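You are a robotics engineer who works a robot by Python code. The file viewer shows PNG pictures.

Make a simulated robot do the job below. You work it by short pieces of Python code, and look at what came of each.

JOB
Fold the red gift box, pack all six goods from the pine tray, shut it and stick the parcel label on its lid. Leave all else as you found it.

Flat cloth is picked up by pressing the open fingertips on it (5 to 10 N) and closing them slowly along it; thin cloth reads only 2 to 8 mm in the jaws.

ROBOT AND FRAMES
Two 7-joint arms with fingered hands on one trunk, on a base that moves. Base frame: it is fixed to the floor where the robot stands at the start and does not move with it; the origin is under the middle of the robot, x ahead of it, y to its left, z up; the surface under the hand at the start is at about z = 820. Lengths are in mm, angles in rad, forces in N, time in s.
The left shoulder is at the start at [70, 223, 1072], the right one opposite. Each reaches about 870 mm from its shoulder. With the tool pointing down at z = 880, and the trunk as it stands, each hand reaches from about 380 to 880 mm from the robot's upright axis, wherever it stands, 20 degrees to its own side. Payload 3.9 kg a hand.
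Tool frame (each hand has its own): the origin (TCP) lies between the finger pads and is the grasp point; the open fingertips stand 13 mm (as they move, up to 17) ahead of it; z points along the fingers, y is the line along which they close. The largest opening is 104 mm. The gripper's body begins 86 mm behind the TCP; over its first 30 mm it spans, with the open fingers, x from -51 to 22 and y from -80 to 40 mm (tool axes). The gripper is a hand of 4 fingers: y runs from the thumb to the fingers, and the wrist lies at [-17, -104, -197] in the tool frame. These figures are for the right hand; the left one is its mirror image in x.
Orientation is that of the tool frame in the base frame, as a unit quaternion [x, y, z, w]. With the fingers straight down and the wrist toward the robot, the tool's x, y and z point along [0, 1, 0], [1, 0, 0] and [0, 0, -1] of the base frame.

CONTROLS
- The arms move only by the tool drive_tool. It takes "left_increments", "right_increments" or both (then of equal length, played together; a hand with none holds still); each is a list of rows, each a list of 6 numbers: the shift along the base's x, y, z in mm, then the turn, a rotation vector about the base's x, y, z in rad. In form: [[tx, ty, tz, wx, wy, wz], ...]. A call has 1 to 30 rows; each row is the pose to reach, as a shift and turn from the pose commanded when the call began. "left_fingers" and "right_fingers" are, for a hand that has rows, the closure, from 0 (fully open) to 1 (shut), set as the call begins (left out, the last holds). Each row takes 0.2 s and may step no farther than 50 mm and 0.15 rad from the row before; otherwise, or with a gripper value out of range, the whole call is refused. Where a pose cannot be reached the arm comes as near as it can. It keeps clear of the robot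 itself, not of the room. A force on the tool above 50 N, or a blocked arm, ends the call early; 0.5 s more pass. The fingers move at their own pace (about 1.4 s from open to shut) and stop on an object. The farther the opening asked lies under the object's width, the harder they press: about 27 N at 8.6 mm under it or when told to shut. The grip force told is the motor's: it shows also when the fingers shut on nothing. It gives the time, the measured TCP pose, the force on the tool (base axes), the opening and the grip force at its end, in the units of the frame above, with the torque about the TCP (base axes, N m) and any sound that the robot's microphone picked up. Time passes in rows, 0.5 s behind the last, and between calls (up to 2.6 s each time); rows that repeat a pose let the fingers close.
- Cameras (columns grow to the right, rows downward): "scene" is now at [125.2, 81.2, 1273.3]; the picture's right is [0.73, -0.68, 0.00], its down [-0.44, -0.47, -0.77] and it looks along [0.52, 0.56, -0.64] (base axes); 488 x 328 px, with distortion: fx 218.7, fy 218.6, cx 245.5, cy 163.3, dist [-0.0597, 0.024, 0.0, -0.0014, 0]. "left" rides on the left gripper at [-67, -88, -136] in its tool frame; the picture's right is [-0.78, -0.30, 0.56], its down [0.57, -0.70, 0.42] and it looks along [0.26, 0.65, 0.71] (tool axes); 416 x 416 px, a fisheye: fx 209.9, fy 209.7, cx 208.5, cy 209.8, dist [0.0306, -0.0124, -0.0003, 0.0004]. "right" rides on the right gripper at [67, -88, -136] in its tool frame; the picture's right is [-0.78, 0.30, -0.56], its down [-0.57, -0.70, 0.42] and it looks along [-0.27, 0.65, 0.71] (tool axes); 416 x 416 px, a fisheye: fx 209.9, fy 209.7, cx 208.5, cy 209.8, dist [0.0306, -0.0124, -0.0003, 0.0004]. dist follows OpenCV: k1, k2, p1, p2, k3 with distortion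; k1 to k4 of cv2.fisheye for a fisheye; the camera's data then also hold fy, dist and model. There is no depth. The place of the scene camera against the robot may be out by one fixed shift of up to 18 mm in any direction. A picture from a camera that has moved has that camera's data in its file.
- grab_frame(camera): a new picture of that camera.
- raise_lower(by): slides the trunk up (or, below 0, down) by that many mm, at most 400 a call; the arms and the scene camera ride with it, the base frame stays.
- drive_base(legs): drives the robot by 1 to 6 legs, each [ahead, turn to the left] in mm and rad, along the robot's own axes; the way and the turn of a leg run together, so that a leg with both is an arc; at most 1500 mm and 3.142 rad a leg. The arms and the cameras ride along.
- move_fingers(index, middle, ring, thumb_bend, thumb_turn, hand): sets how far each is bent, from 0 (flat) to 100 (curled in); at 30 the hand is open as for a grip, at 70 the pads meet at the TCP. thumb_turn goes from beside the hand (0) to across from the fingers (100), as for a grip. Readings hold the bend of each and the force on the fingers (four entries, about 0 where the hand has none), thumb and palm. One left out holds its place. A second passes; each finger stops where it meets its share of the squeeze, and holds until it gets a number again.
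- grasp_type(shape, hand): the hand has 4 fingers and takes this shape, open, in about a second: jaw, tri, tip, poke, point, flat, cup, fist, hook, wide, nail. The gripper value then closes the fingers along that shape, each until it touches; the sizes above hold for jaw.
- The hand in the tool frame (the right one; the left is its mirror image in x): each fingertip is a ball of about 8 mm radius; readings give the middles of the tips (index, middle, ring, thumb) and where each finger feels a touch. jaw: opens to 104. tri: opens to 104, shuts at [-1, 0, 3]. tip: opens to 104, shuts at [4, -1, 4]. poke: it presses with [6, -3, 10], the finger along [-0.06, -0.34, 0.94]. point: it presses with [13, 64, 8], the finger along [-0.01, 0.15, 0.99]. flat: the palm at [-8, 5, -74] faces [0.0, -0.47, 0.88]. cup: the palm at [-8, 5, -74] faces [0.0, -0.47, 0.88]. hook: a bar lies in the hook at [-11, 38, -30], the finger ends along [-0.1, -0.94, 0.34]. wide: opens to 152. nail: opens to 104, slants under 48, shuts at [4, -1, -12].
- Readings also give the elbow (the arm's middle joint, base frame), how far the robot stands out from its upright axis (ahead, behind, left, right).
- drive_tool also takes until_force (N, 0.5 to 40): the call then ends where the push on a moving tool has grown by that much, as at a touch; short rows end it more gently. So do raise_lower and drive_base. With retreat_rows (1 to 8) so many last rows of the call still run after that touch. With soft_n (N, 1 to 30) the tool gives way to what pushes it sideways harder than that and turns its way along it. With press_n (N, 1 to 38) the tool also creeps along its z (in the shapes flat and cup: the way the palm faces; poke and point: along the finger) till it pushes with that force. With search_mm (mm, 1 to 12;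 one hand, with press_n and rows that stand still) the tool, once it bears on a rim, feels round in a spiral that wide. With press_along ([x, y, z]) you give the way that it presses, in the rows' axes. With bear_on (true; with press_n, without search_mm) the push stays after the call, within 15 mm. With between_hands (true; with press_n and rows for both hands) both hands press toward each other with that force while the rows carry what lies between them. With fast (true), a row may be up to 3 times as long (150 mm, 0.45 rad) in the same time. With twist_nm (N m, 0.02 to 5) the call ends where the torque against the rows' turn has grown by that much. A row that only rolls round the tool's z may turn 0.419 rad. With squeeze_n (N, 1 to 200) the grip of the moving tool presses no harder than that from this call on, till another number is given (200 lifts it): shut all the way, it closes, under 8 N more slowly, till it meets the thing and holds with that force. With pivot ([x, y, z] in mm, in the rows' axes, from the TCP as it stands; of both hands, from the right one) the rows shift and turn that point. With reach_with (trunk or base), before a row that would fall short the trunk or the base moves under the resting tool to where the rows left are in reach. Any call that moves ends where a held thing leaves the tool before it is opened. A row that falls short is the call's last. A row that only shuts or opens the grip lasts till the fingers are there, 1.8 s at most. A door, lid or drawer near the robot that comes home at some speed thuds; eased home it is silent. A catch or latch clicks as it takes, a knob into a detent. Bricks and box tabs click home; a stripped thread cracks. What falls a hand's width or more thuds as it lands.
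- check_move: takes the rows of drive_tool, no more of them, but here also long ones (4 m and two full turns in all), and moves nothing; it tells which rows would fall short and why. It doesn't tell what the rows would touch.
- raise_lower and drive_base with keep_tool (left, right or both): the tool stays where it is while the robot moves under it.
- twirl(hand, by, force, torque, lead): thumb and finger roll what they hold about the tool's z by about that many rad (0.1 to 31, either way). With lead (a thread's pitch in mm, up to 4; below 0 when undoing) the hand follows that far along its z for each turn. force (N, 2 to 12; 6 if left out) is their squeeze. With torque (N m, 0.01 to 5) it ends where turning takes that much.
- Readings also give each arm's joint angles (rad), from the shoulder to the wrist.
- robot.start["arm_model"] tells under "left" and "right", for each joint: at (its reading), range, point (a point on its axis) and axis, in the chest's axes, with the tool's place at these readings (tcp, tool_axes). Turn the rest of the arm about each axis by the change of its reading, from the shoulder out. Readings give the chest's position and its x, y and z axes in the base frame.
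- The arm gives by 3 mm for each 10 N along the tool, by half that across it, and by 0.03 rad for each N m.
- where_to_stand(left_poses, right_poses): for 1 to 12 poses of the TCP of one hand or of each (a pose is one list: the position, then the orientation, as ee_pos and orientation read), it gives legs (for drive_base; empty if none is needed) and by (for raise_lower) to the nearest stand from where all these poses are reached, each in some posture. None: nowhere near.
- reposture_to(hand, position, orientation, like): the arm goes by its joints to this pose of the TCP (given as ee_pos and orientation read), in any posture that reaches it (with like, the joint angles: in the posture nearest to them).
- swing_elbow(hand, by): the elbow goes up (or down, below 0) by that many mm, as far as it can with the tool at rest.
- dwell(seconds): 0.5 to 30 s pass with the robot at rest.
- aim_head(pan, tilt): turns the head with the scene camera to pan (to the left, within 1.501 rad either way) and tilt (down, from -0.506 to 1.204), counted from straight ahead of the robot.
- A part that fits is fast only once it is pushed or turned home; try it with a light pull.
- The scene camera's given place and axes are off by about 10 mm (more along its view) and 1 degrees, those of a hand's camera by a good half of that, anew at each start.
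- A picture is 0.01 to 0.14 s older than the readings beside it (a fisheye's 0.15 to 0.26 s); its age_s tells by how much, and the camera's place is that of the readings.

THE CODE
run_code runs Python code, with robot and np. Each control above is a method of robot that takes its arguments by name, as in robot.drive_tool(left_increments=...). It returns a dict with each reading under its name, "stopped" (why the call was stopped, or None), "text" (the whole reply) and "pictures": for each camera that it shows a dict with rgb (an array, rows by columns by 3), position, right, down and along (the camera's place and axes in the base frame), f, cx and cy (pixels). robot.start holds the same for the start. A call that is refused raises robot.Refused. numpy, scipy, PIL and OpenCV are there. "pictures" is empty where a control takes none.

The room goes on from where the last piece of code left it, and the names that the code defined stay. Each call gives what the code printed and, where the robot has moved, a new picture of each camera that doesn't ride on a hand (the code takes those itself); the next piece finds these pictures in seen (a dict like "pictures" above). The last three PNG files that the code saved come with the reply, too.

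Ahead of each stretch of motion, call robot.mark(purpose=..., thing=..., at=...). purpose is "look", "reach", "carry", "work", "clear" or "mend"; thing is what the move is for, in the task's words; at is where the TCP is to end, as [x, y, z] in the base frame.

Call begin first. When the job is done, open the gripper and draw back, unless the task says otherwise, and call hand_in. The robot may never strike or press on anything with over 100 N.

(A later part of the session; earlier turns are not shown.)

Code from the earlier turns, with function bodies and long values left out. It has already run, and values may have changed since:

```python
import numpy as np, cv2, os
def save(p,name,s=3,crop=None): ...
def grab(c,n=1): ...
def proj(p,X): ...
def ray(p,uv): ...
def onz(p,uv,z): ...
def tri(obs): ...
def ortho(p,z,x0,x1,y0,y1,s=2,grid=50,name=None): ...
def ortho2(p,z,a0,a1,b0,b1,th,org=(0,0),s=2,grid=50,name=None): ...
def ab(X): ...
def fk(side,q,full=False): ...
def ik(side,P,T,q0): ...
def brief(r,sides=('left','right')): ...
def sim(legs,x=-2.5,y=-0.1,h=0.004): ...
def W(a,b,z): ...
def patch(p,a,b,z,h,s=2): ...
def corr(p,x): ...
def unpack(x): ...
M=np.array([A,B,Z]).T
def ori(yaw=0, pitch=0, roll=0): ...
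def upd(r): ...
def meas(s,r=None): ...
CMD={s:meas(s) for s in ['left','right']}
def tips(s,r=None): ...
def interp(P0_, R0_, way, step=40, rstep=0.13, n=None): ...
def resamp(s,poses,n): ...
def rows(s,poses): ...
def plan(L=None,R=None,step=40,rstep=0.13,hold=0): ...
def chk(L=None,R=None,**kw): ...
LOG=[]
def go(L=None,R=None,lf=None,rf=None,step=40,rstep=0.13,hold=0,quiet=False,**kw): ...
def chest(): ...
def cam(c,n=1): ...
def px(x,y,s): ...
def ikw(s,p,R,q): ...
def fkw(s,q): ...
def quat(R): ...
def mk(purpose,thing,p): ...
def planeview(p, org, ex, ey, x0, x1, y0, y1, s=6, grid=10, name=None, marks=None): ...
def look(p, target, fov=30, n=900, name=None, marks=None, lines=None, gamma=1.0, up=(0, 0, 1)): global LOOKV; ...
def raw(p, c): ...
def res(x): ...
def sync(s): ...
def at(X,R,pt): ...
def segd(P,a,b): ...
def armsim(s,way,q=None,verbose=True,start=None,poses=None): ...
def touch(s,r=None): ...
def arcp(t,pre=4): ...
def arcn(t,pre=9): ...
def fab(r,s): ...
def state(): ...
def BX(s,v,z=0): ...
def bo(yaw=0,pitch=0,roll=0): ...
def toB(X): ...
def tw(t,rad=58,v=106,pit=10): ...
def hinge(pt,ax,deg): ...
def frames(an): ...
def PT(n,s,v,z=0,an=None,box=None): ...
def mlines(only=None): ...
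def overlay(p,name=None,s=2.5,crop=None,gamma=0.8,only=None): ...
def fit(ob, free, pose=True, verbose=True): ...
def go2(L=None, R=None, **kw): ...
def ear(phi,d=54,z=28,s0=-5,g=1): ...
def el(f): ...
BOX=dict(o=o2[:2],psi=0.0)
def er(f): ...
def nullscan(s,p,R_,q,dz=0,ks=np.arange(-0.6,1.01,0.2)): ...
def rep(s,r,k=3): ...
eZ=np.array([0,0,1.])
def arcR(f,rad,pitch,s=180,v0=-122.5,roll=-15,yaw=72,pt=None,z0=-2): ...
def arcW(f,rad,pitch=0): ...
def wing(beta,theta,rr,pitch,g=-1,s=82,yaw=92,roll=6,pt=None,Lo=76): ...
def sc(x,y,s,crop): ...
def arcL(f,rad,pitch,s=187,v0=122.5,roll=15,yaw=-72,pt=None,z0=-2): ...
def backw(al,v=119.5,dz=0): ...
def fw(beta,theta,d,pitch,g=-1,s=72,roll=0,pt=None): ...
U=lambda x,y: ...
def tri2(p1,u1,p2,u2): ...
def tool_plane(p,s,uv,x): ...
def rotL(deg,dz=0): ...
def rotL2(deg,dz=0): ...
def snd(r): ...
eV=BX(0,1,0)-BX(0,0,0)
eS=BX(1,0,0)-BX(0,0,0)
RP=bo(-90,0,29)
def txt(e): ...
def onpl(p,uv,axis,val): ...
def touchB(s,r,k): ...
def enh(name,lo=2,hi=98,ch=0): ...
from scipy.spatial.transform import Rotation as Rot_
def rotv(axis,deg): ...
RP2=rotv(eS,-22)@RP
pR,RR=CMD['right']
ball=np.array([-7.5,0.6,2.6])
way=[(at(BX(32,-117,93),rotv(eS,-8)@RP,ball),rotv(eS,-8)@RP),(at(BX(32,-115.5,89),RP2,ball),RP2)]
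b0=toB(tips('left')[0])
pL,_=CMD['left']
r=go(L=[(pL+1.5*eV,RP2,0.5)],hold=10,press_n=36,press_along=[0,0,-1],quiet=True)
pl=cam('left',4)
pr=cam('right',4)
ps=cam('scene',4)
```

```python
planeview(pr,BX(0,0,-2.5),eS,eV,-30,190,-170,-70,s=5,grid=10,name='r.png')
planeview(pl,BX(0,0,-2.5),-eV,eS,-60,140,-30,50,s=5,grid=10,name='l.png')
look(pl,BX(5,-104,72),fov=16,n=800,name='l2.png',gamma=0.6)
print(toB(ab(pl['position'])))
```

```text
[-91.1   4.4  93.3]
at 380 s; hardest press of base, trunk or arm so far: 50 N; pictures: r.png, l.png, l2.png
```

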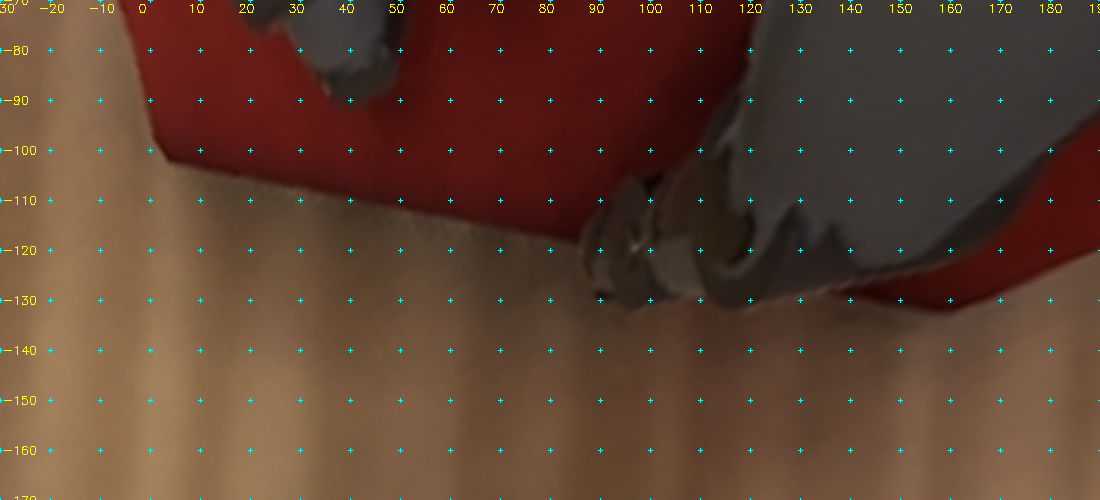

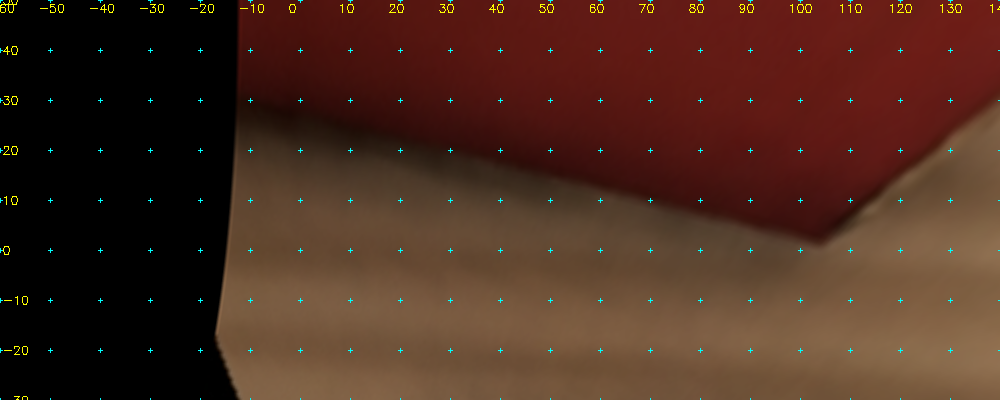

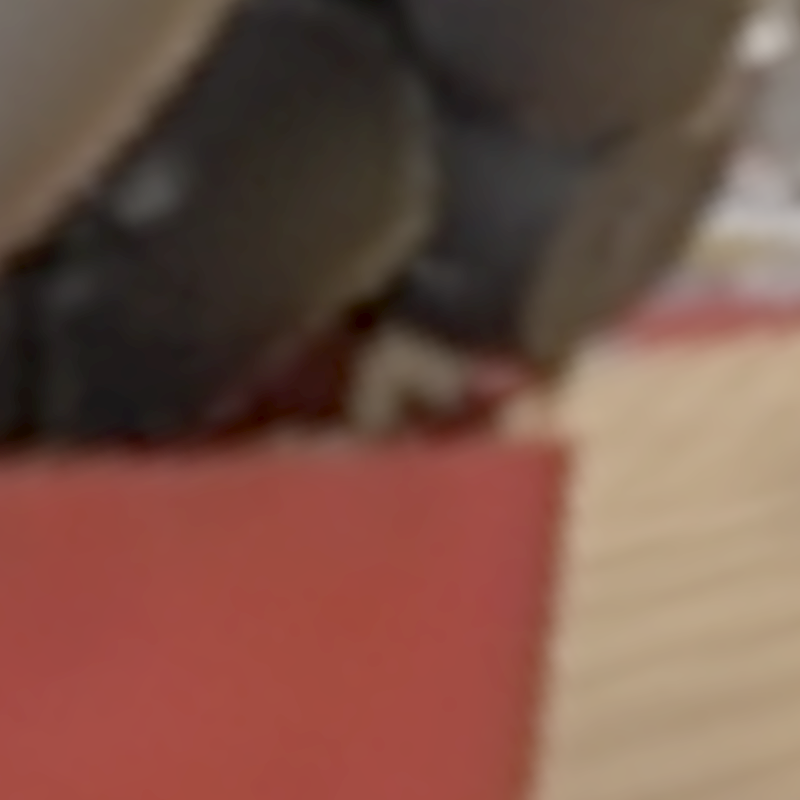

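```python
sync('right'); pR,RR=CMD['right']
R2=rotv(eZ,-6)@RR
r=go(R=[(pR,R2)],hold=6,squeeze_n=200,rf=1,quiet=True)
rep('left',r,3); snd(r); print(touchB('left',r,3),touchB('left',r,0)); rep('right',r,0); print(r['right_gripper_width'],r['right_fingertips'])
pl=cam('left',4); pr=cam('right',4)
look(pl,BX(5,-104,72),fov=16,n=800,name='l2.png',gamma=0.6)
save(pr,'r.png',2)
```

```text
381.9 None tip [ 10.9 -98.1  84. ] F [ 4.3  3.2 36.6] touch [[-6.0, 1.8, -15.6], None, None, [-10.3, -5.3, -30.8]] ff [18.2, 0.1, 0.0, 0.0, 46.7, 0.1] []
SOUND []
[  11.9 -101.2   74.3] [  22.8 -112.1   66.5]
381.9 None tip [  78.4 -106.9   11.6] F [2.8 2.6 0.2] touch [[8.1, 7.2, 4.0], [-11.6, 6.3, 4.1], [-30.1, 4.2, 0.1], [-2.0, -2.8, 2.0]] ff [14.8, 8.6, 3.7, 0.1, 23.8, 0.0] []
5.9 [[7.9, 11.3, 4.3], [-10.7, 11.5, 4.0], [-29.8, 8.6, -0.2], [-0.7, -9.0, 1.5]]
at 382 s; hardest press of base, trunk or arm so far: 50 N; pictures: scene, l2.png, r.png
```

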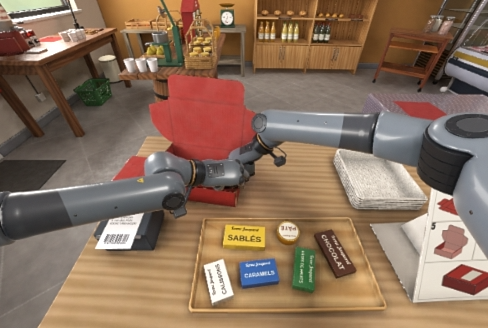

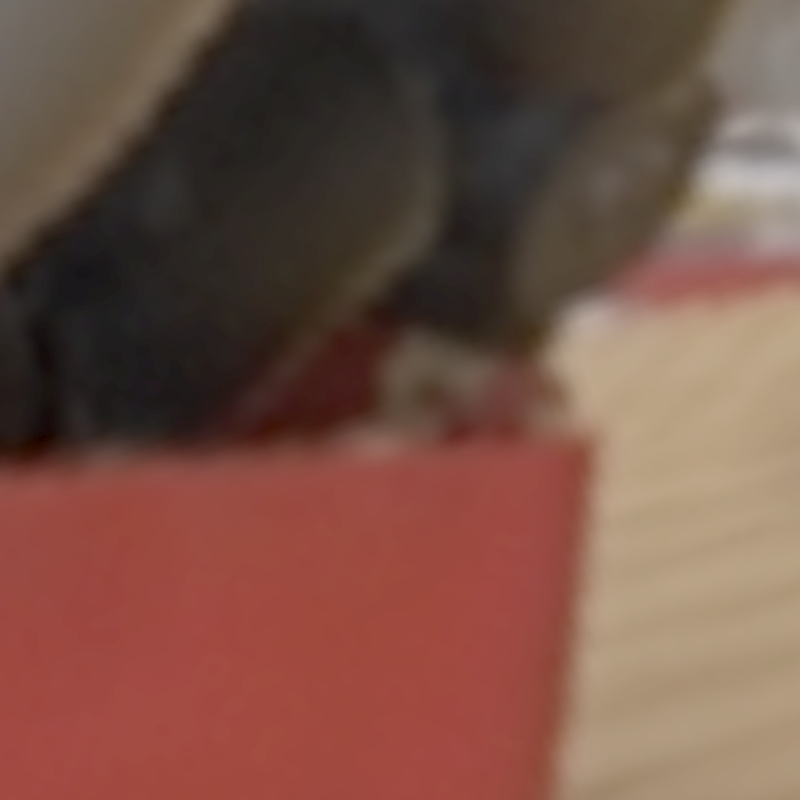

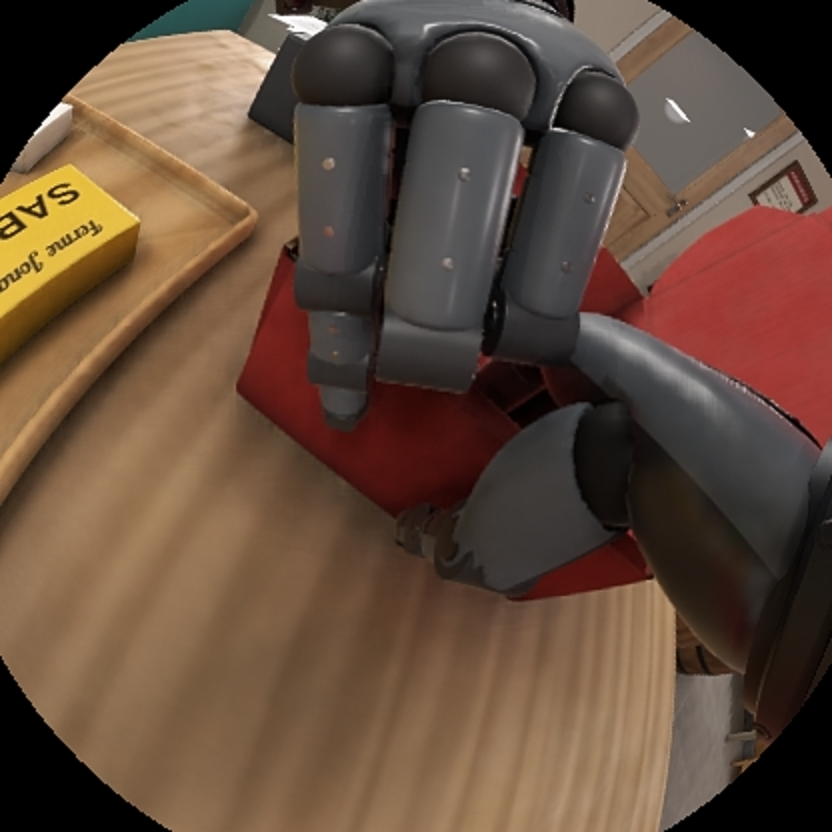

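```python
pr=cam('right',10); ps=cam('scene',6)
look(pr,BX(155,-130,70),fov=30,n=900,name='r.png',gamma=0.55)
look(pr,BX(5,-108,70),fov=25,n=900,name='r2.png',gamma=0.55)
look(ps,BX(120,0,120),fov=40,n=900,name='s.png',gamma=0.8)
```

```text
at 382 s; hardest press of base, trunk or arm so far: 50 N; pictures: r.png, r2.png, s.png
```

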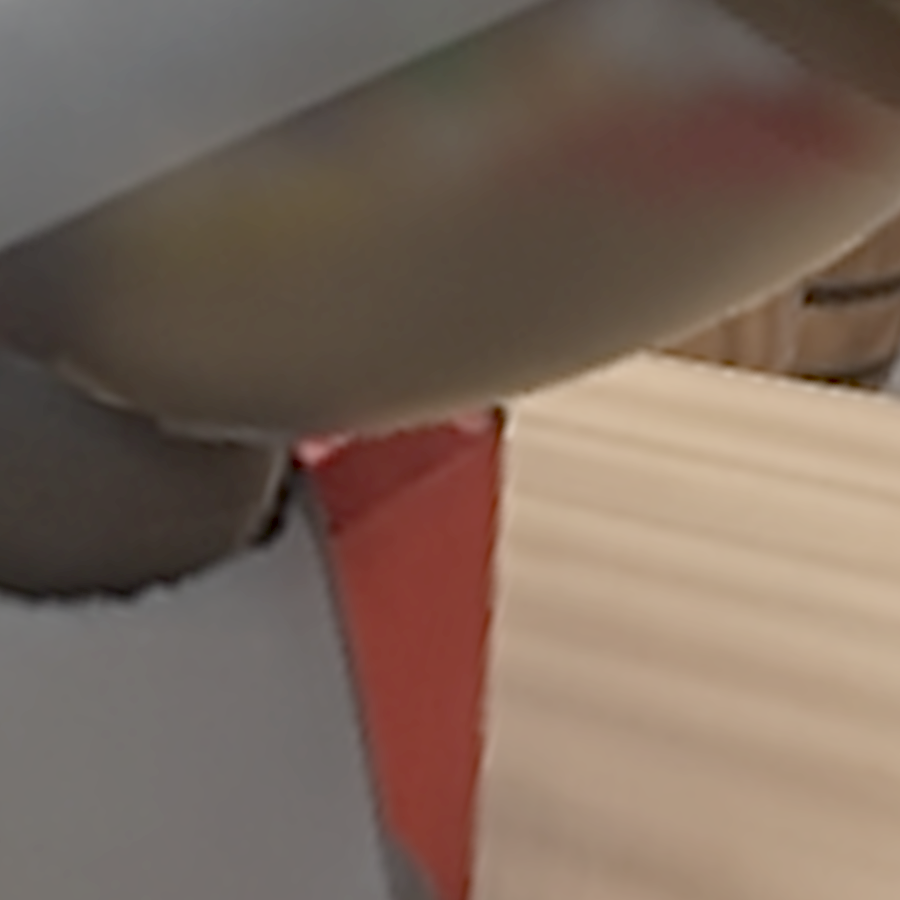

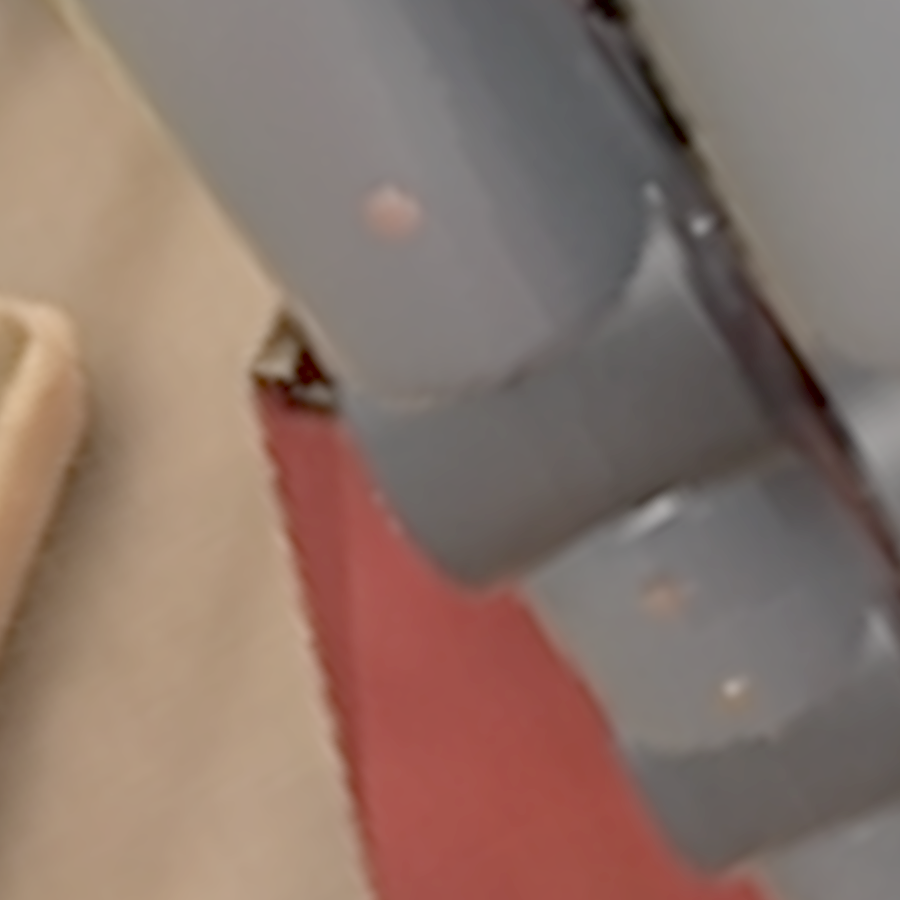

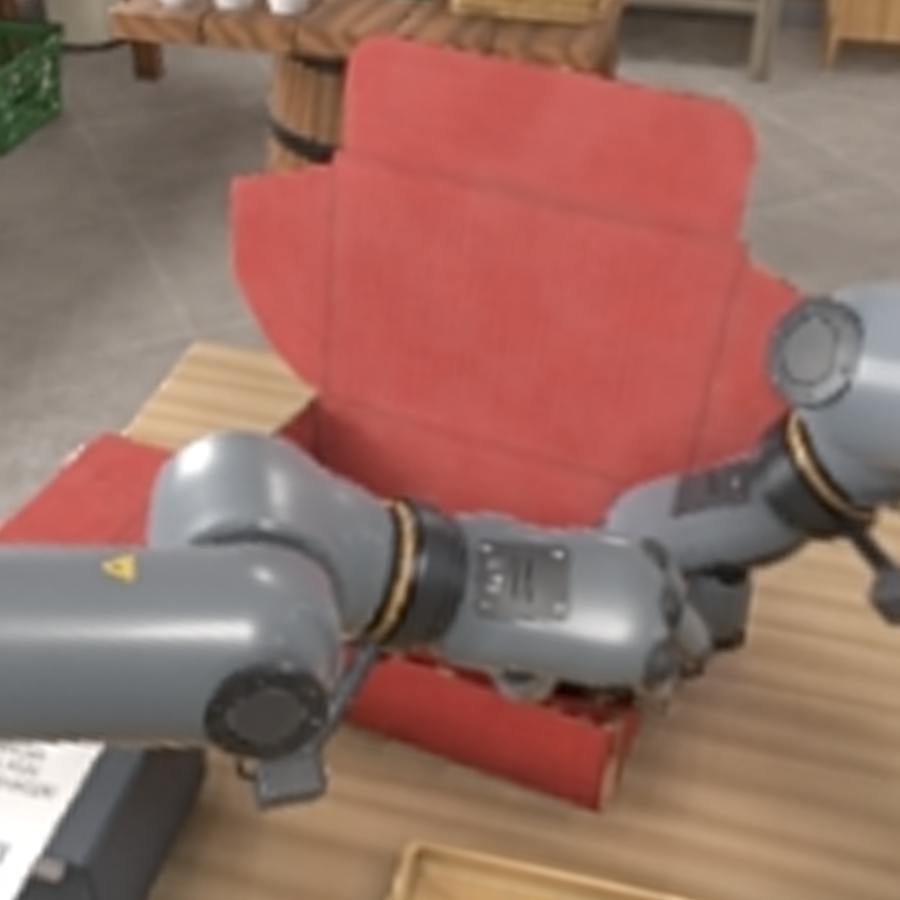

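```python
VS=LOOKV
def setbox(o,psi):
    global eS,eV
    BOX['o']=np.array(o,float); BOX['psi']=psi
    c,s_=np.cos(np.radians(psi)),np.sin(np.radians(psi))
    eS=np.array([c,s_,0.]); eV=np.array([-s_,c,0.])
print(BX(0,0,0),BX(100,0,0),BX(0,100,0),eS,eV)
planeview(pr,BX(0,0,-2.5),eS,eV,-30,190,-170,-70,s=5,grid=10,name='r.png')
print(toB(ab(pr['position'])))
```

```text
[593.5 325.  822.5] [693.47806835 327.09424199 822.5       ] [591.40575801 424.97806835 822.5       ] [0.99978068 0.02094242 0.        ] [-0.02094242  0.99978068  0.        ]
[  11.3 -196.9  143. ]
at 382 s; hardest press of base, trunk or arm so far: 50 N; pictures: r.png
```

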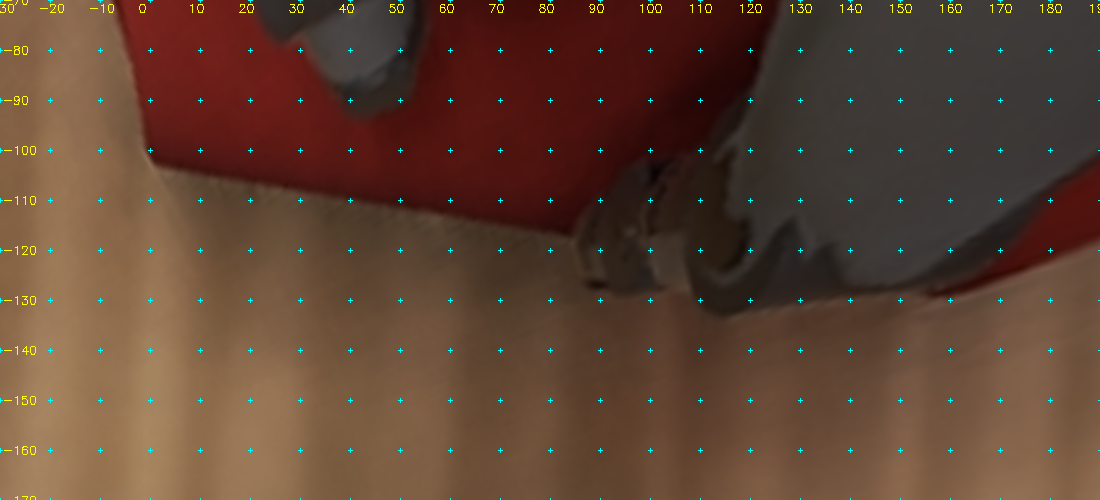

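```python
setbox((613.5,341.5),-8.0)
import cv2
from PIL import Image
def drawl(p,lines,name,cols=None):
    im=np.ascontiguousarray(p['rgb']).copy()
    for i,l in enumerate(lines):
        P=np.array([M@x for x in l]); uv=proj(p,P)
        c=(cols[i] if cols else (0,255,255))
        for a,b in zip(uv[:-1],uv[1:]):
            cv2.line(im,tuple(int(round(v*8)) for v in a),tuple(int(round(v*8)) for v in b),c,1,cv2.LINE_AA,3)
    Image.fromarray(im).save(name)
def lidlines(lean):
    c,s_=np.cos(np.radians(lean)),np.sin(np.radians(lean))
    f=lambda v,h: BX(158.5+h*s_,v,h*c-1.2)
    return [[f(-112.5,73.5),f(112.5,73.5),f(112.5,226.5),f(-112.5,226.5),f(-112.5,73.5)],[f(-112.5,294.5),f(112.5,294.5)],[f(176,150),f(176,215)],[f(119,0),f(119,73.5)],[f(-119,0),f(-119,73.5)]]
base=[[BX(0,-123.7,-2),BX(158.5,-123.7,-2),BX(158.5,-123.7,72),BX(0,-123.7,72),BX(0,-123.7,-2),BX(-1,120,-2)],[BX(4,275,0),BX(154,275,0),BX(154,200,0)]]
look(ps,BX(120,0,120),fov=42,n=900,gamma=0.8); 
drawl(LOOKV,lidlines(0)+lidlines(8)+base,'s.png',[(0,255,255)]*5+[(255,255,0)]*5+[(0,255,0)]*2)
look(pr,BX(158,60,150),fov=55,n=900,gamma=0.7)
drawl(LOOKV,lidlines(0)+lidlines(8)+base,'r.png',[(0,255,255)]*5+[(255,255,0)]*5+[(0,255,0)]*2)
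look(pr,BX(155,-122,55),fov=30,n=900,gamma=0.6)
drawl(LOOKV,lidlines(0)+lidlines(8)+base,'r2.png',[(0,255,255)]*5+[(255,255,0)]*5+[(0,255,0)]*2)
```

```text
at 382 s; hardest press of base, trunk or arm so far: 50 N; pictures: s.png, r.png, r2.png
```

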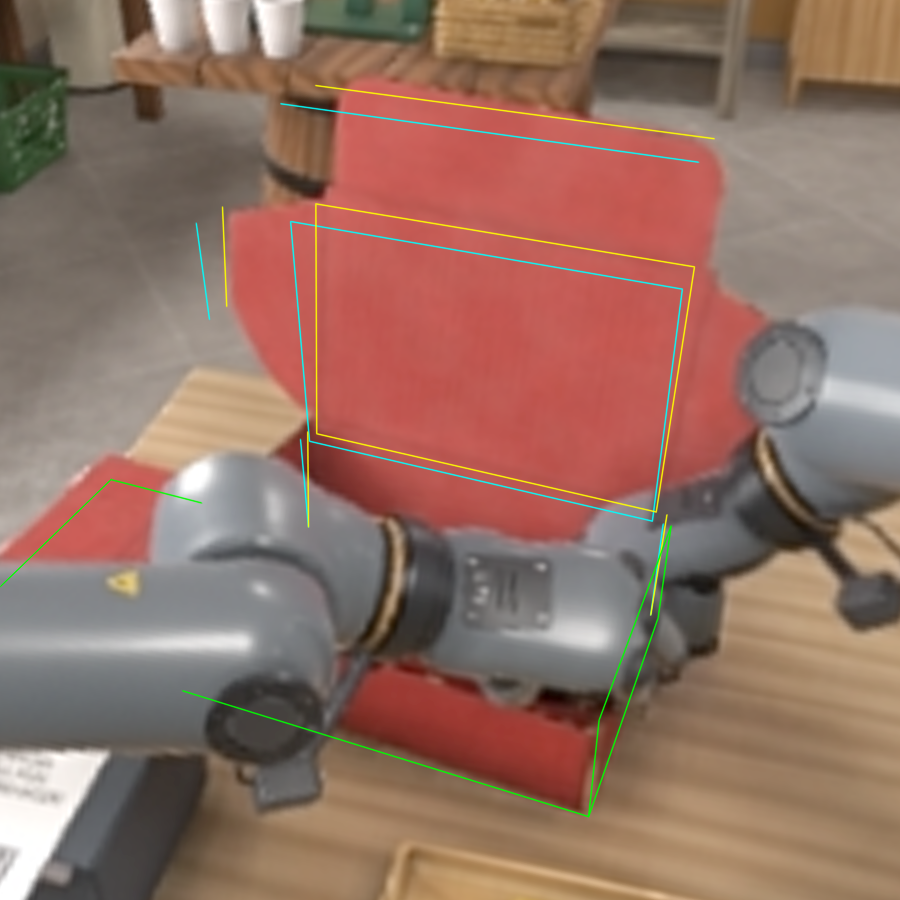

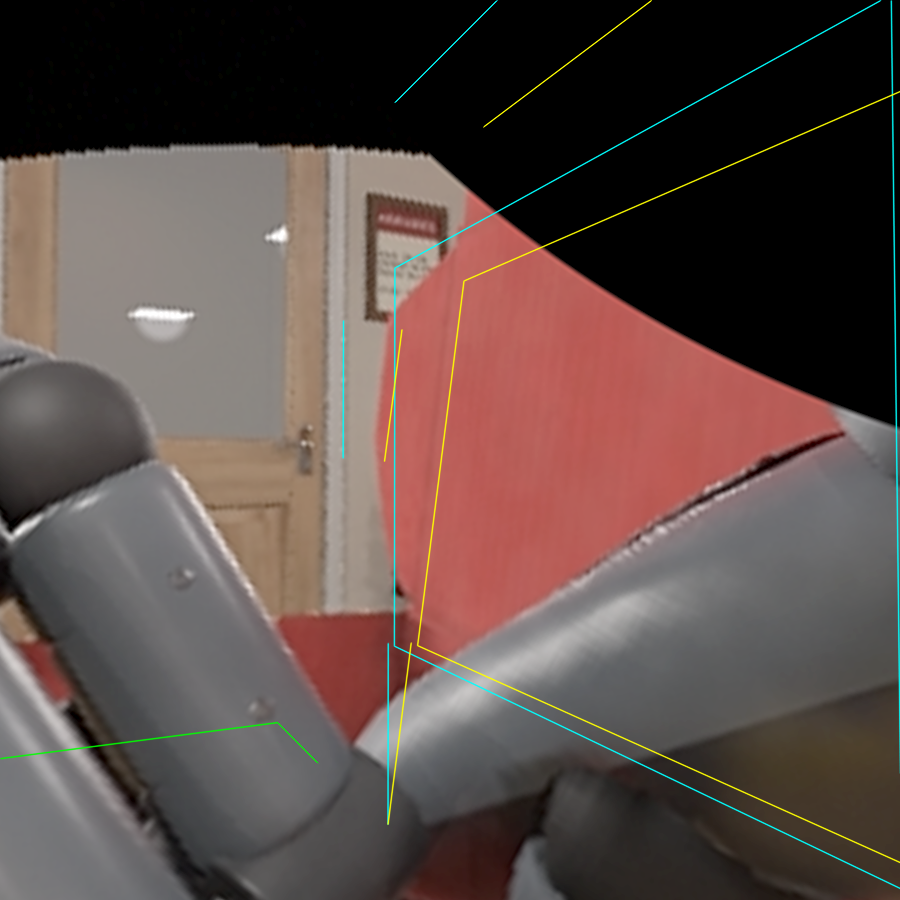

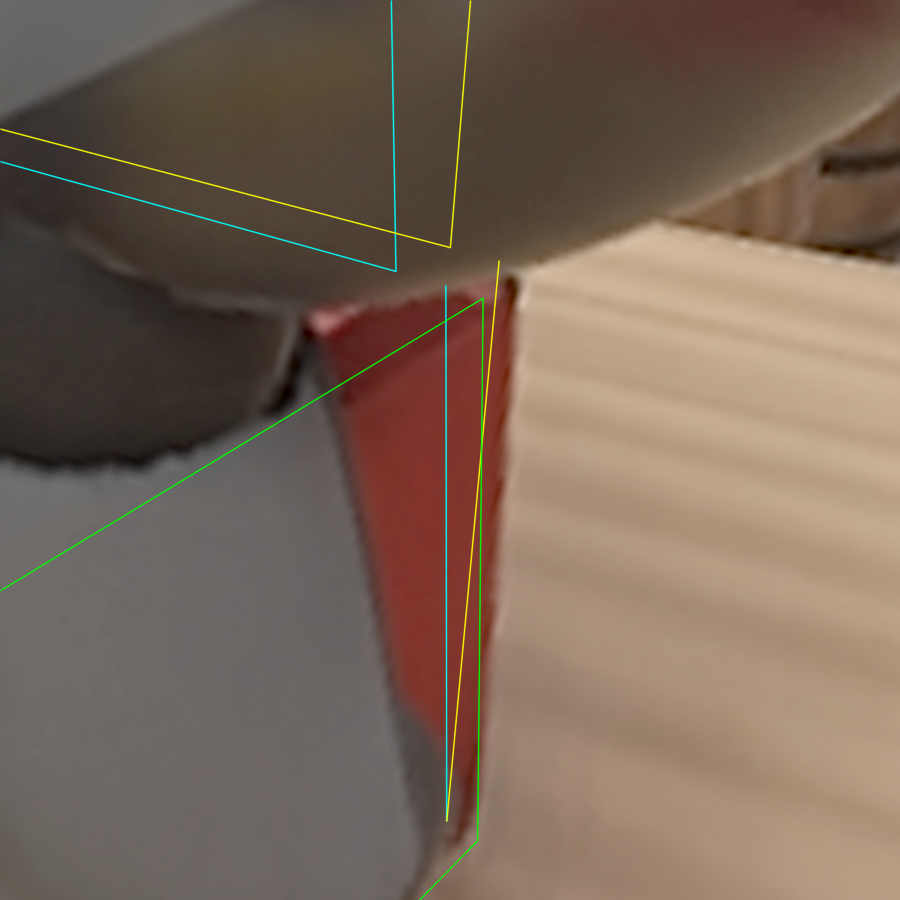

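```python
mk('look','right inner wall: try whether its tabs hold',meas('right')[0])
print(r['right_bend'],[toB(t) for t in tips('right')])
r=robot.move_fingers(index=62,middle=62,ring=62,hand='right'); upd(r); LOG.append(r)
snd(r); rep('right',r,0); rep('left',r,3); print(r['right_bend'],[toB(t) for t in tips('right')])
```

```text
[67.0, 68.0, 70.0, 68.0, 100.0] [array([  77. , -112.1,   11.6]), array([  95.5, -110.5,   12.2]), array([ 114.7, -112. ,   16.8]), array([  87. , -131.7,   14.3])]
SOUND ['heard: click, click']
383.2 None tip [  75.5 -102.6   12.5] F [0.1 2.5 0. ] touch [[8.4, 11.9, 5.0], [-11.2, 11.7, 5.5], None, None] ff [2.5, 2.8, 0.0, 0.0, 0.0, 0.0] ['heard: click, click']
383.2 None tip [   7.9 -117.2   81.8] F [ 5.   2.1 35.1] touch [[-7.3, 3.5, -20.0], None, None, [-9.6, -3.8, -31.2]] ff [20.9, 0.0, 0.0, 0.1, 38.5, 0.1] ['heard: click, click']
[61.0, 62.0, 62.0, 63.0, 100.0] [array([  75.5, -102.6,   12.5]), array([  93.5, -100.7,   12.6]), array([114.1, -98.4,  18.3]), array([  86.2, -128.2,   16.1])]
at 383 s; hardest press of base, trunk or arm so far: 50 N; pictures: scene
```

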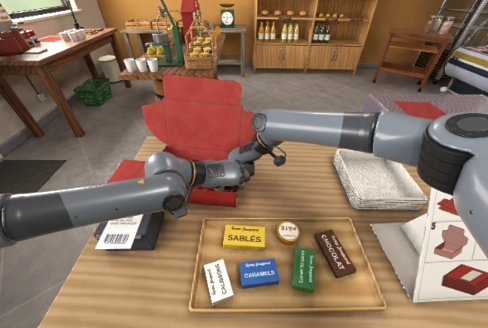

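```python
pl=cam('left',6); pr=cam('right',6)
look(pl,BX(3,-118,72),fov=16,n=800,name='l2.png',gamma=0.6)
planeview(pr,BX(0,0,-2.5),eS,eV,-30,190,-170,-70,s=5,grid=10,name='r.png')
save(pr,'r2.png',2)
print([touchB('right',r,k) for k in range(4)],[touchB('left',r,k) for k in range(4)], toB(meas('right')[0]), r['right_fingertips'])
```

```text
[array([  75.6, -108. ,   12.7]), array([  95.1, -106.7,   12.5]), None, None] [array([  20.2, -128.2,   68.1]), None, None, array([  11.3, -119.4,   73.4])] [  84.8 -119.3   17.7] [[8.1, 17.3, 5.3], [-10.0, 17.8, 5.5], [-30.8, 18.6, 0.2], [-0.7, -9.0, 1.5]]
at 384 s; hardest press of base, trunk or arm so far: 50 N; pictures: l2.png, r.png, r2.png
```

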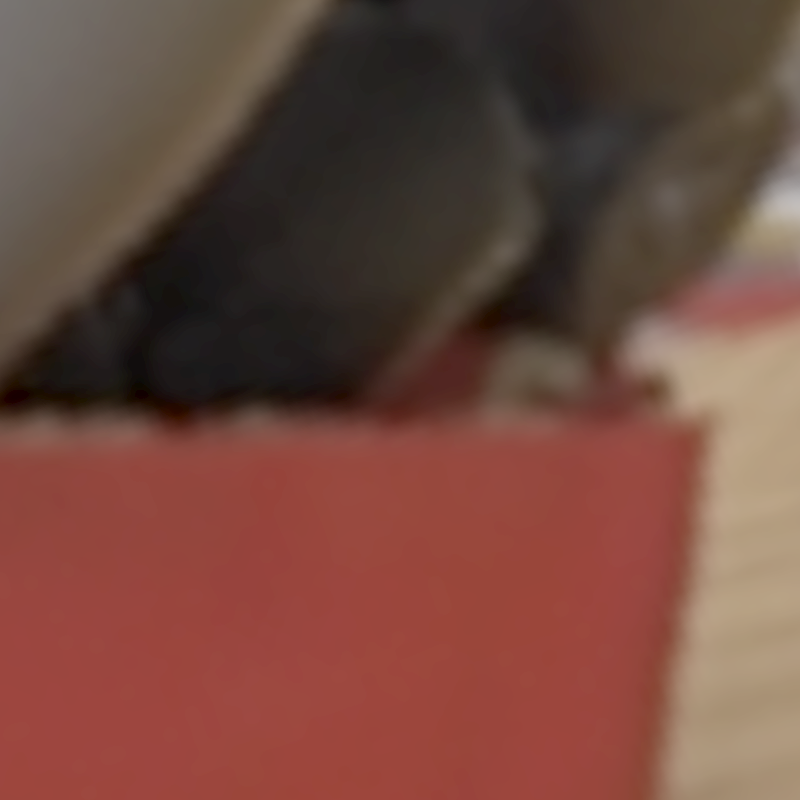

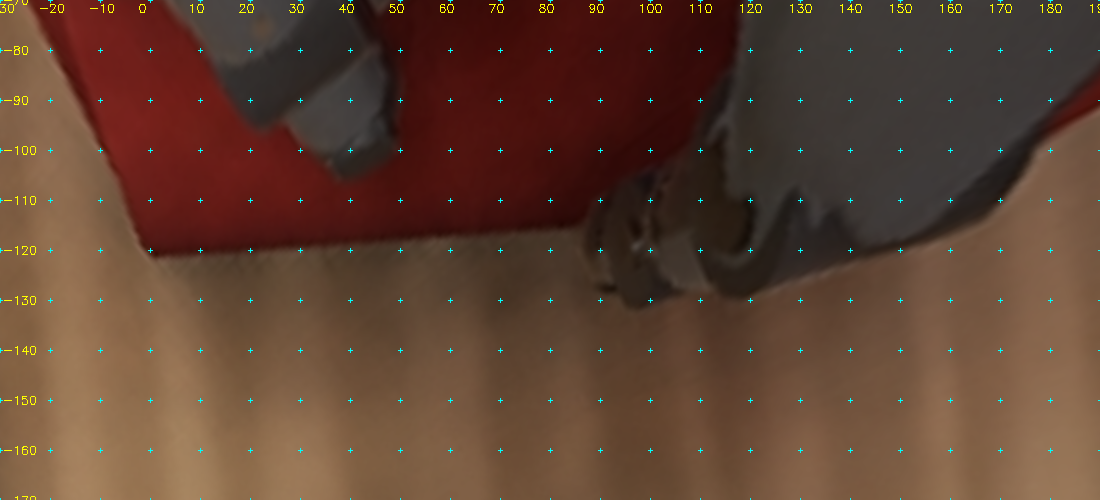

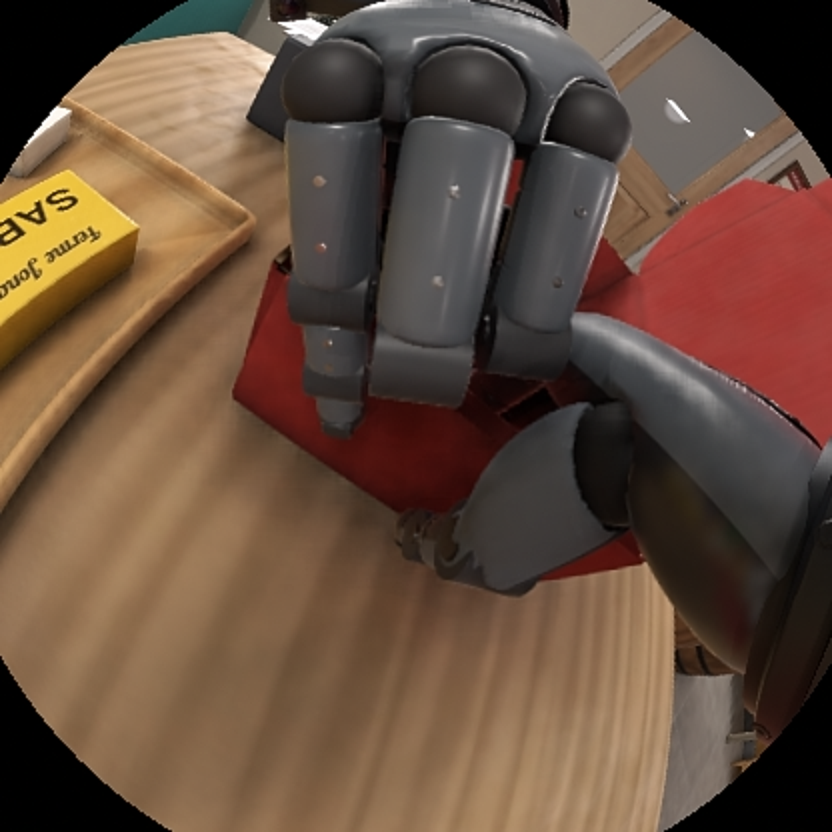

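```python
def eul(R):
    return R
for i,e in enumerate(LOG):
    if e['t']<215 or e['t']>347: continue
    out=f"{i} t{e['t']:.1f}"
    for s in ('left','right'):
        p,R=meas(s,e)
        F=M.T@np.array(e[s+'_ft_force'])
        out+=f" | {s[0]} {np.round(p).astype(int)} z{np.round(R[:,2],2)} y{np.round(R[:,1],2)} F{np.round(F).astype(int)} {e.get(s+'_shape')} w{e[s+'_gripper_width']:.0f}"
    print(out)
```

```text
4 -0.99] y[-0.27  0.96 -0.  ] F[ 1 -3  1] fingers w36
84 t242.2 | l [681 304 831] z[ 0.26 -0.   -0.97] y[ 0.05 -1.    0.02] F[-2  2 28] jaw w94 | r [687  69 868] z[-0.1  -0.01 -0.99] y[-0.09  1.    0.  ] F[ 0 -1  0] fingers w36
85 t247.6 | l [681 304 831] z[ 0.26 -0.   -0.97] y[ 0.05 -1.    0.02] F[-1  2 28] jaw w94 | r [687  69 870] z[-0.1  -0.01 -0.99] y[-0.09  1.    0.  ] F[-1 -1 -1] jaw w66
86 t251.4 | l [680 303 832] z[ 0.25 -0.   -0.97] y[ 0.05 -1.    0.02] F[-1  3 29] jaw w94 | r [685  92 869] z[-0.1  -0.01 -0.99] y[-0.08  1.   -0.  ] F[ 1 -3  0] jaw w4
87 t252.9 | l [680 303 832] z[ 0.25 -0.   -0.97] y[ 0.05 -1.    0.02] F[-1  3 28] jaw w94 | r [687  91 869] z[-0.1  -0.01 -0.99] y[-0.09  1.   -0.  ] F[ 0 -3  0] jaw w1
88 t256.1 | l [680 303 832] z[ 0.25 -0.   -0.97] y[ 0.05 -1.    0.02] F[ 0  3 27] jaw w94 | r [686 107 909] z[-0.09 -0.08 -0.99] y[-0.09  0.99 -0.07] F[-2 -2  1] jaw w1
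89 t258.2 | l [680 302 832] z[ 0.26 -0.   -0.97] y[ 0.05 -1.    0.02] F[-1  3 28] jaw w95 | r [682 176 933] z[-0.07 -0.35 -0.94] y[-0.08  0.94 -0.34] F[ 0 -1  0] jaw w1
90 t259.5 | l [679 305 846] z[ 0.24 -0.02 -0.97] y[ 0.05 -1.    0.03] F[0 0 1] jaw w95 | r [686 176 931] z[-0.08 -0.35 -0.94] y[-0.08  0.94 -0.34] F[-1  0  0] jaw w1
91 t261.2 | l [767 423 886] z[ 0.24  0.11 -0.97] y[ 0.29 -0.96 -0.04] F[0 1 0] jaw w103 | r [685 177 931] z[-0.08 -0.35 -0.94] y[-0.08  0.94 -0.34] F[-1  0 -1] jaw w3
92 t264.1 | l [767 422 887] z[ 0.24  0.11 -0.97] y[ 0.29 -0.96 -0.04] F[1 0 0] nail w98 | r [683 161 936] z[-0.07 -0.35 -0.93] y[-0.08  0.94 -0.34] F[0 0 0] jaw w96
93 t269.0 | l [779 511 844] z[ 0.23  0.14 -0.96] y[ 0.35 -0.93 -0.05] F[0 1 0] nail w41 | r [678 302 844] z[ 0.21  0.05 -0.98] y[-0.05  1.    0.04] F[0 0 0] jaw w96
94 t271.9 | l [776 509 846] z[ 0.23  0.14 -0.96] y[ 0.35 -0.93 -0.05] F[-1 -1  0] fingers w34 | r [680 302 831] z[ 0.22  0.05 -0.97] y[-0.05  1.    0.04] F[-2 -2 28] jaw w101
95 t273.6 | l [785 507 824] z[ 0.23  0.14 -0.96] y[ 0.35 -0.93 -0.05] F[ 0  0 -2] fingers w35 | r [679 304 832] z[ 0.22  0.04 -0.97] y[-0.05  1.    0.03] F[-2 -1 29] jaw w103
96 t275.2 | l [786 507 817] z[ 0.23  0.14 -0.96] y[ 0.36 -0.93 -0.05] F[1 0 0] fingers w35 | r [680 303 832] z[ 0.22  0.04 -0.97] y[-0.05  1.    0.03] F[-1 -1 30] jaw w103
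97 t277.1 | l [786 498 817] z[ 0.23  0.15 -0.96] y[ 0.36 -0.93 -0.06] F[-2  8  5] fingers w38 | r [681 303 831] z[ 0.22  0.03 -0.97] y[-0.05  1.    0.02] F[-1 -4 30] jaw w103
98 t278.6 | l [785 496 837] z[ 0.24  0.1  -0.97] y[ 0.36 -0.93 -0.01] F[-1  9  1] fingers w39 | r [681 303 831] z[ 0.23  0.03 -0.97] y[-0.05  1.    0.02] F[-2 -4 29] jaw w104
99 t281.3 | l [789 386 880] z[ 0.24  0.1  -0.97] y[ 0.36 -0.93 -0.  ] F[0 1 1] fingers w36 | r [681 303 831] z[ 0.22  0.03 -0.97] y[-0.05  1.    0.02] F[ 0 -3 29] jaw w103
100 t282.9 | l [791 361 834] z[ 0.24  0.1  -0.97] y[ 0.36 -0.93 -0.  ] F[0 0 1] fingers w35 | r [681 303 832] z[ 0.22  0.03 -0.97] y[-0.05  1.    0.02] F[-1 -2 30] jaw w104
101 t285.2 | l [785 440 913] z[ 0.36  0.06 -0.93] y[ 0.15 -0.99 -0.  ] F[0 1 0] fingers w35 | r [681 303 831] z[ 0.22  0.03 -0.97] y[-0.05  1.    0.02] F[-2 -3 29] jaw w100
102 t290.5 | l [792 450 876] z[ 0.39  0.03 -0.92] y[ 0.08 -1.   -0.  ] F[0 0 0] tip w49 | r [681 303 832] z[ 0.22  0.03 -0.97] y[-0.04  1.    0.02] F[-1 -1 29] jaw w104
103 t291.9 | l [790 449 878] z[ 0.39  0.03 -0.92] y[ 0.08 -1.   -0.  ] F[ 0  0 -1] tip w11 | r [681 303 832] z[ 0.22  0.03 -0.97] y[-0.04  1.    0.02] F[-2 -1 30] jaw w104
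104 t293.2 | l [792 442 878] z[ 0.39  0.03 -0.92] y[ 0.09 -1.   -0.  ] F[-1 -1  0] tip w0 | r [681 303 831] z[ 0.22  0.03 -0.97] y[-0.04  1.    0.02] F[-1 -2 30] jaw w104
105 t294.9 | l [753 444 893] z[ 0.43  0.04 -0.9 ] y[ 0.09 -1.    0.  ] F[ 6  1 -6] tip w0 | r [679 303 831] z[ 0.22  0.03 -0.98] y[-0.05  1.    0.02] F[-6 -3 32] jaw w96
106 t298.5 | l [709 443 885] z[ 0.46  0.04 -0.89] y[ 0.09 -1.    0.01] F[5 3 6] tip w0 | r [679 303 831] z[ 0.22  0.03 -0.97] y[-0.05  1.    0.02] F[-2  0 28] jaw w95
107 t302.1 | l [696 439 873] z[ 0.47  0.04 -0.88] y[ 0.09 -1.    0.  ] F[-4  2 13] tip w0 | r [679 303 831] z[ 0.23  0.03 -0.97] y[-0.05  1.    0.02] F[ 0 -1 29] jaw w94
108 t305.8 | l [691 439 868] z[ 0.52  0.05 -0.86] y[ 0.09 -1.    0.  ] F[-4  2 11] tip w0 | r [680 303 831] z[ 0.23  0.03 -0.97] y[-0.05  1.    0.02] F[ 1  0 30] jaw w94
109 t307.9 | l [695 438 865] z[ 0.51  0.04 -0.86] y[ 0.09 -1.    0.  ] F[-2  2 10] tip w0 | r [679 302 849] z[ 0.21  0.05 -0.98] y[-0.05  1.    0.04] F[-1 -1  0] jaw w95
110 t311.4 | l [695 438 865] z[ 0.51  0.04 -0.86] y[ 0.09 -1.   -0.  ] F[0 3 9] tip w0 | r [677  67 922] z[-0.01  0.1  -0.99] y[-0.04  0.99  0.1 ] F[0 0 0] jaw w55
111 t313.8 | l [695 438 865] z[ 0.51  0.04 -0.86] y[ 0.08 -1.   -0.  ] F[0 2 9] tip w0 | r [680 195 921] z[-0.01  0.21 -0.98] y[-0.03  0.98  0.21] F[0 0 2] jaw w56
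112 t315.9 | l [695 438 865] z[ 0.51  0.04 -0.86] y[ 0.08 -1.    0.  ] F[1 2 8] tip w0 | r [679 222 874] z[-0.    0.09 -1.  ] y[-0.04  1.    0.09] F[-1 -1  4] jaw w55
113 t318.2 | l [695 440 866] z[ 0.51  0.04 -0.86] y[ 0.09 -1.    0.  ] F[6 2 8] tip w0 | r [678 227 872] z[ 0.02  0.02 -1.  ] y[-0.04  1.    0.02] F[-4  2 24] fingers w51
114 t319.7 | l [696 438 865] z[ 0.51  0.04 -0.86] y[ 0.08 -1.   -0.  ] F[2 4 9] tip w0 | r [678 227 876] z[ 0.01  0.01 -1.  ] y[-0.04  1.    0.01] F[-3 -4  0] fingers w52
115 t320.7 | l [696 438 864] z[ 0.51  0.05 -0.86] y[ 0.09 -1.   -0.  ] F[0 4 9] tip w0 | r [678 227 902] z[-0.01  0.26 -0.97] y[-0.03  0.97  0.26] F[-1 -4 -1] fingers w42
116 t322.8 | l [695 439 866] z[ 0.51  0.04 -0.86] y[ 0.09 -1.   -0.  ] F[0 2 9] tip w0 | r [679 225 887] z[-0.01  0.26 -0.97] y[-0.03  0.97  0.26] F[-1 -6  1] fingers w45
117 t323.8 | l [699 440 865] z[ 0.44  0.03 -0.9 ] y[ 0.08 -1.    0.  ] F[1 4 2] tip w0 | r [680 228 887] z[-0.01  0.26 -0.97] y[-0.03  0.97  0.26] F[-2 -2 -1] fingers w41
118 t325.9 | l [704 439 872] z[ 0.33  0.03 -0.94] y[ 0.08 -1.   -0.01] F[2 1 3] tip w0 | r [680 228 887] z[-0.01  0.26 -0.97] y[-0.03  0.97  0.26] F[-1 -2  0] fingers w39
119 t327.4 | l [704 439 873] z[ 0.33  0.03 -0.94] y[ 0.08 -1.   -0.01] F[1 3 4] tip w0 | r [680 229 871] z[-0.    0.03 -1.  ] y[-0.04  1.    0.03] F[ 1 -3  4] fingers w37
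120 t328.4 | l [704 439 873] z[ 0.33  0.03 -0.94] y[ 0.08 -1.   -0.01] F[1 3 3] tip w0 | r [680 230 860] z[-0. -0. -1.] y[-0.03  1.   -0.  ] F[ 0 -4  5] fingers w40
121 t331.2 | l [703 440 870] z[ 0.33  0.03 -0.94] y[ 0.08 -1.   -0.01] F[0 4 3] tip w0 | r [680 216 857] z[-0. -0. -1.] y[-0.03  1.   -0.  ] F[ 0 -3  2] jaw w10
122 t332.2 | l [701 439 871] z[ 0.41  0.03 -0.91] y[ 0.08 -1.   -0.  ] F[ 4  2 12] tip w0 | r [680 212 857] z[-0. -0. -1.] y[-0.03  1.   -0.  ] F[-1  1  1] jaw w10
123 t334.2 | l [699 439 865] z[ 0.41  0.04 -0.91] y[ 0.07 -1.   -0.01] F[3 4 4] tip w0 | r [680 208 843] z[ 0. -0. -1.] y[-0.03  1.   -0.  ] F[-1 -7  7] jaw w22
124 t335.6 | l [699 440 865] z[ 0.41  0.04 -0.91] y[ 0.08 -1.   -0.  ] F[1 5 4] tip w0 | r [678 205 841] z[-0. -0. -1.] y[-0.04  1.   -0.  ] F[-1 -2  0] jaw w12
125 t337.1 | l [698 440 865] z[ 0.41  0.03 -0.91] y[ 0.08 -1.   -0.  ] F[4 4 2] tip w0 | r [678 208 840] z[ 0.01  0.   -1.  ] y[-0.04  1.    0.  ] F[-5 -4 21] jaw w11
126 t338.9 | l [696 436 876] z[ 0.41  0.03 -0.91] y[ 0.07 -1.   -0.01] F[0 0 1] tip w38 | r [678 208 840] z[ 0.01  0.   -1.  ] y[-0.04  1.    0.  ] F[-4 -3 21] jaw w11
127 t340.0 | l [694 435 929] z[ 0.41  0.04 -0.91] y[ 0.07 -1.   -0.01] F[ 1 -1  0] tip w38 | r [678 208 840] z[ 0.01  0.   -1.  ] y[-0.04  1.    0.  ] F[-5 -4 20] jaw w11
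128 t342.1 | l [610 214 929] z[ 0.48  0.02 -0.88] y[ 0.03 -1.   -0.01] F[1 0 0] tip w0 | r [678 208 840] z[ 0.01  0.   -1.  ] y[-0.04  1.    0.  ] F[-4 -2 18] jaw w11
129 t344.4 | l [615 207 911] z[ 0.48  0.02 -0.88] y[ 0.02 -1.   -0.01] F[-1  0  0] tip w0 | r [679 208 840] z[ 0.01  0.   -1.  ] y[-0.04  1.    0.  ] F[-4 -2 20] jaw w11
130 t345.0 | l [615 211 920] z[ 0.48  0.02 -0.88] y[ 0.03 -1.   -0.  ] F[0 0 0] tip w0 | r [679 208 840] z[ 0.01  0.   -1.  ] y[-0.04  1.    0.  ] F[-4 -3 19] jaw w11
at 384 s; hardest press of base, trunk or arm so far: 50 N; pictures: none, as the robot has not moved
```

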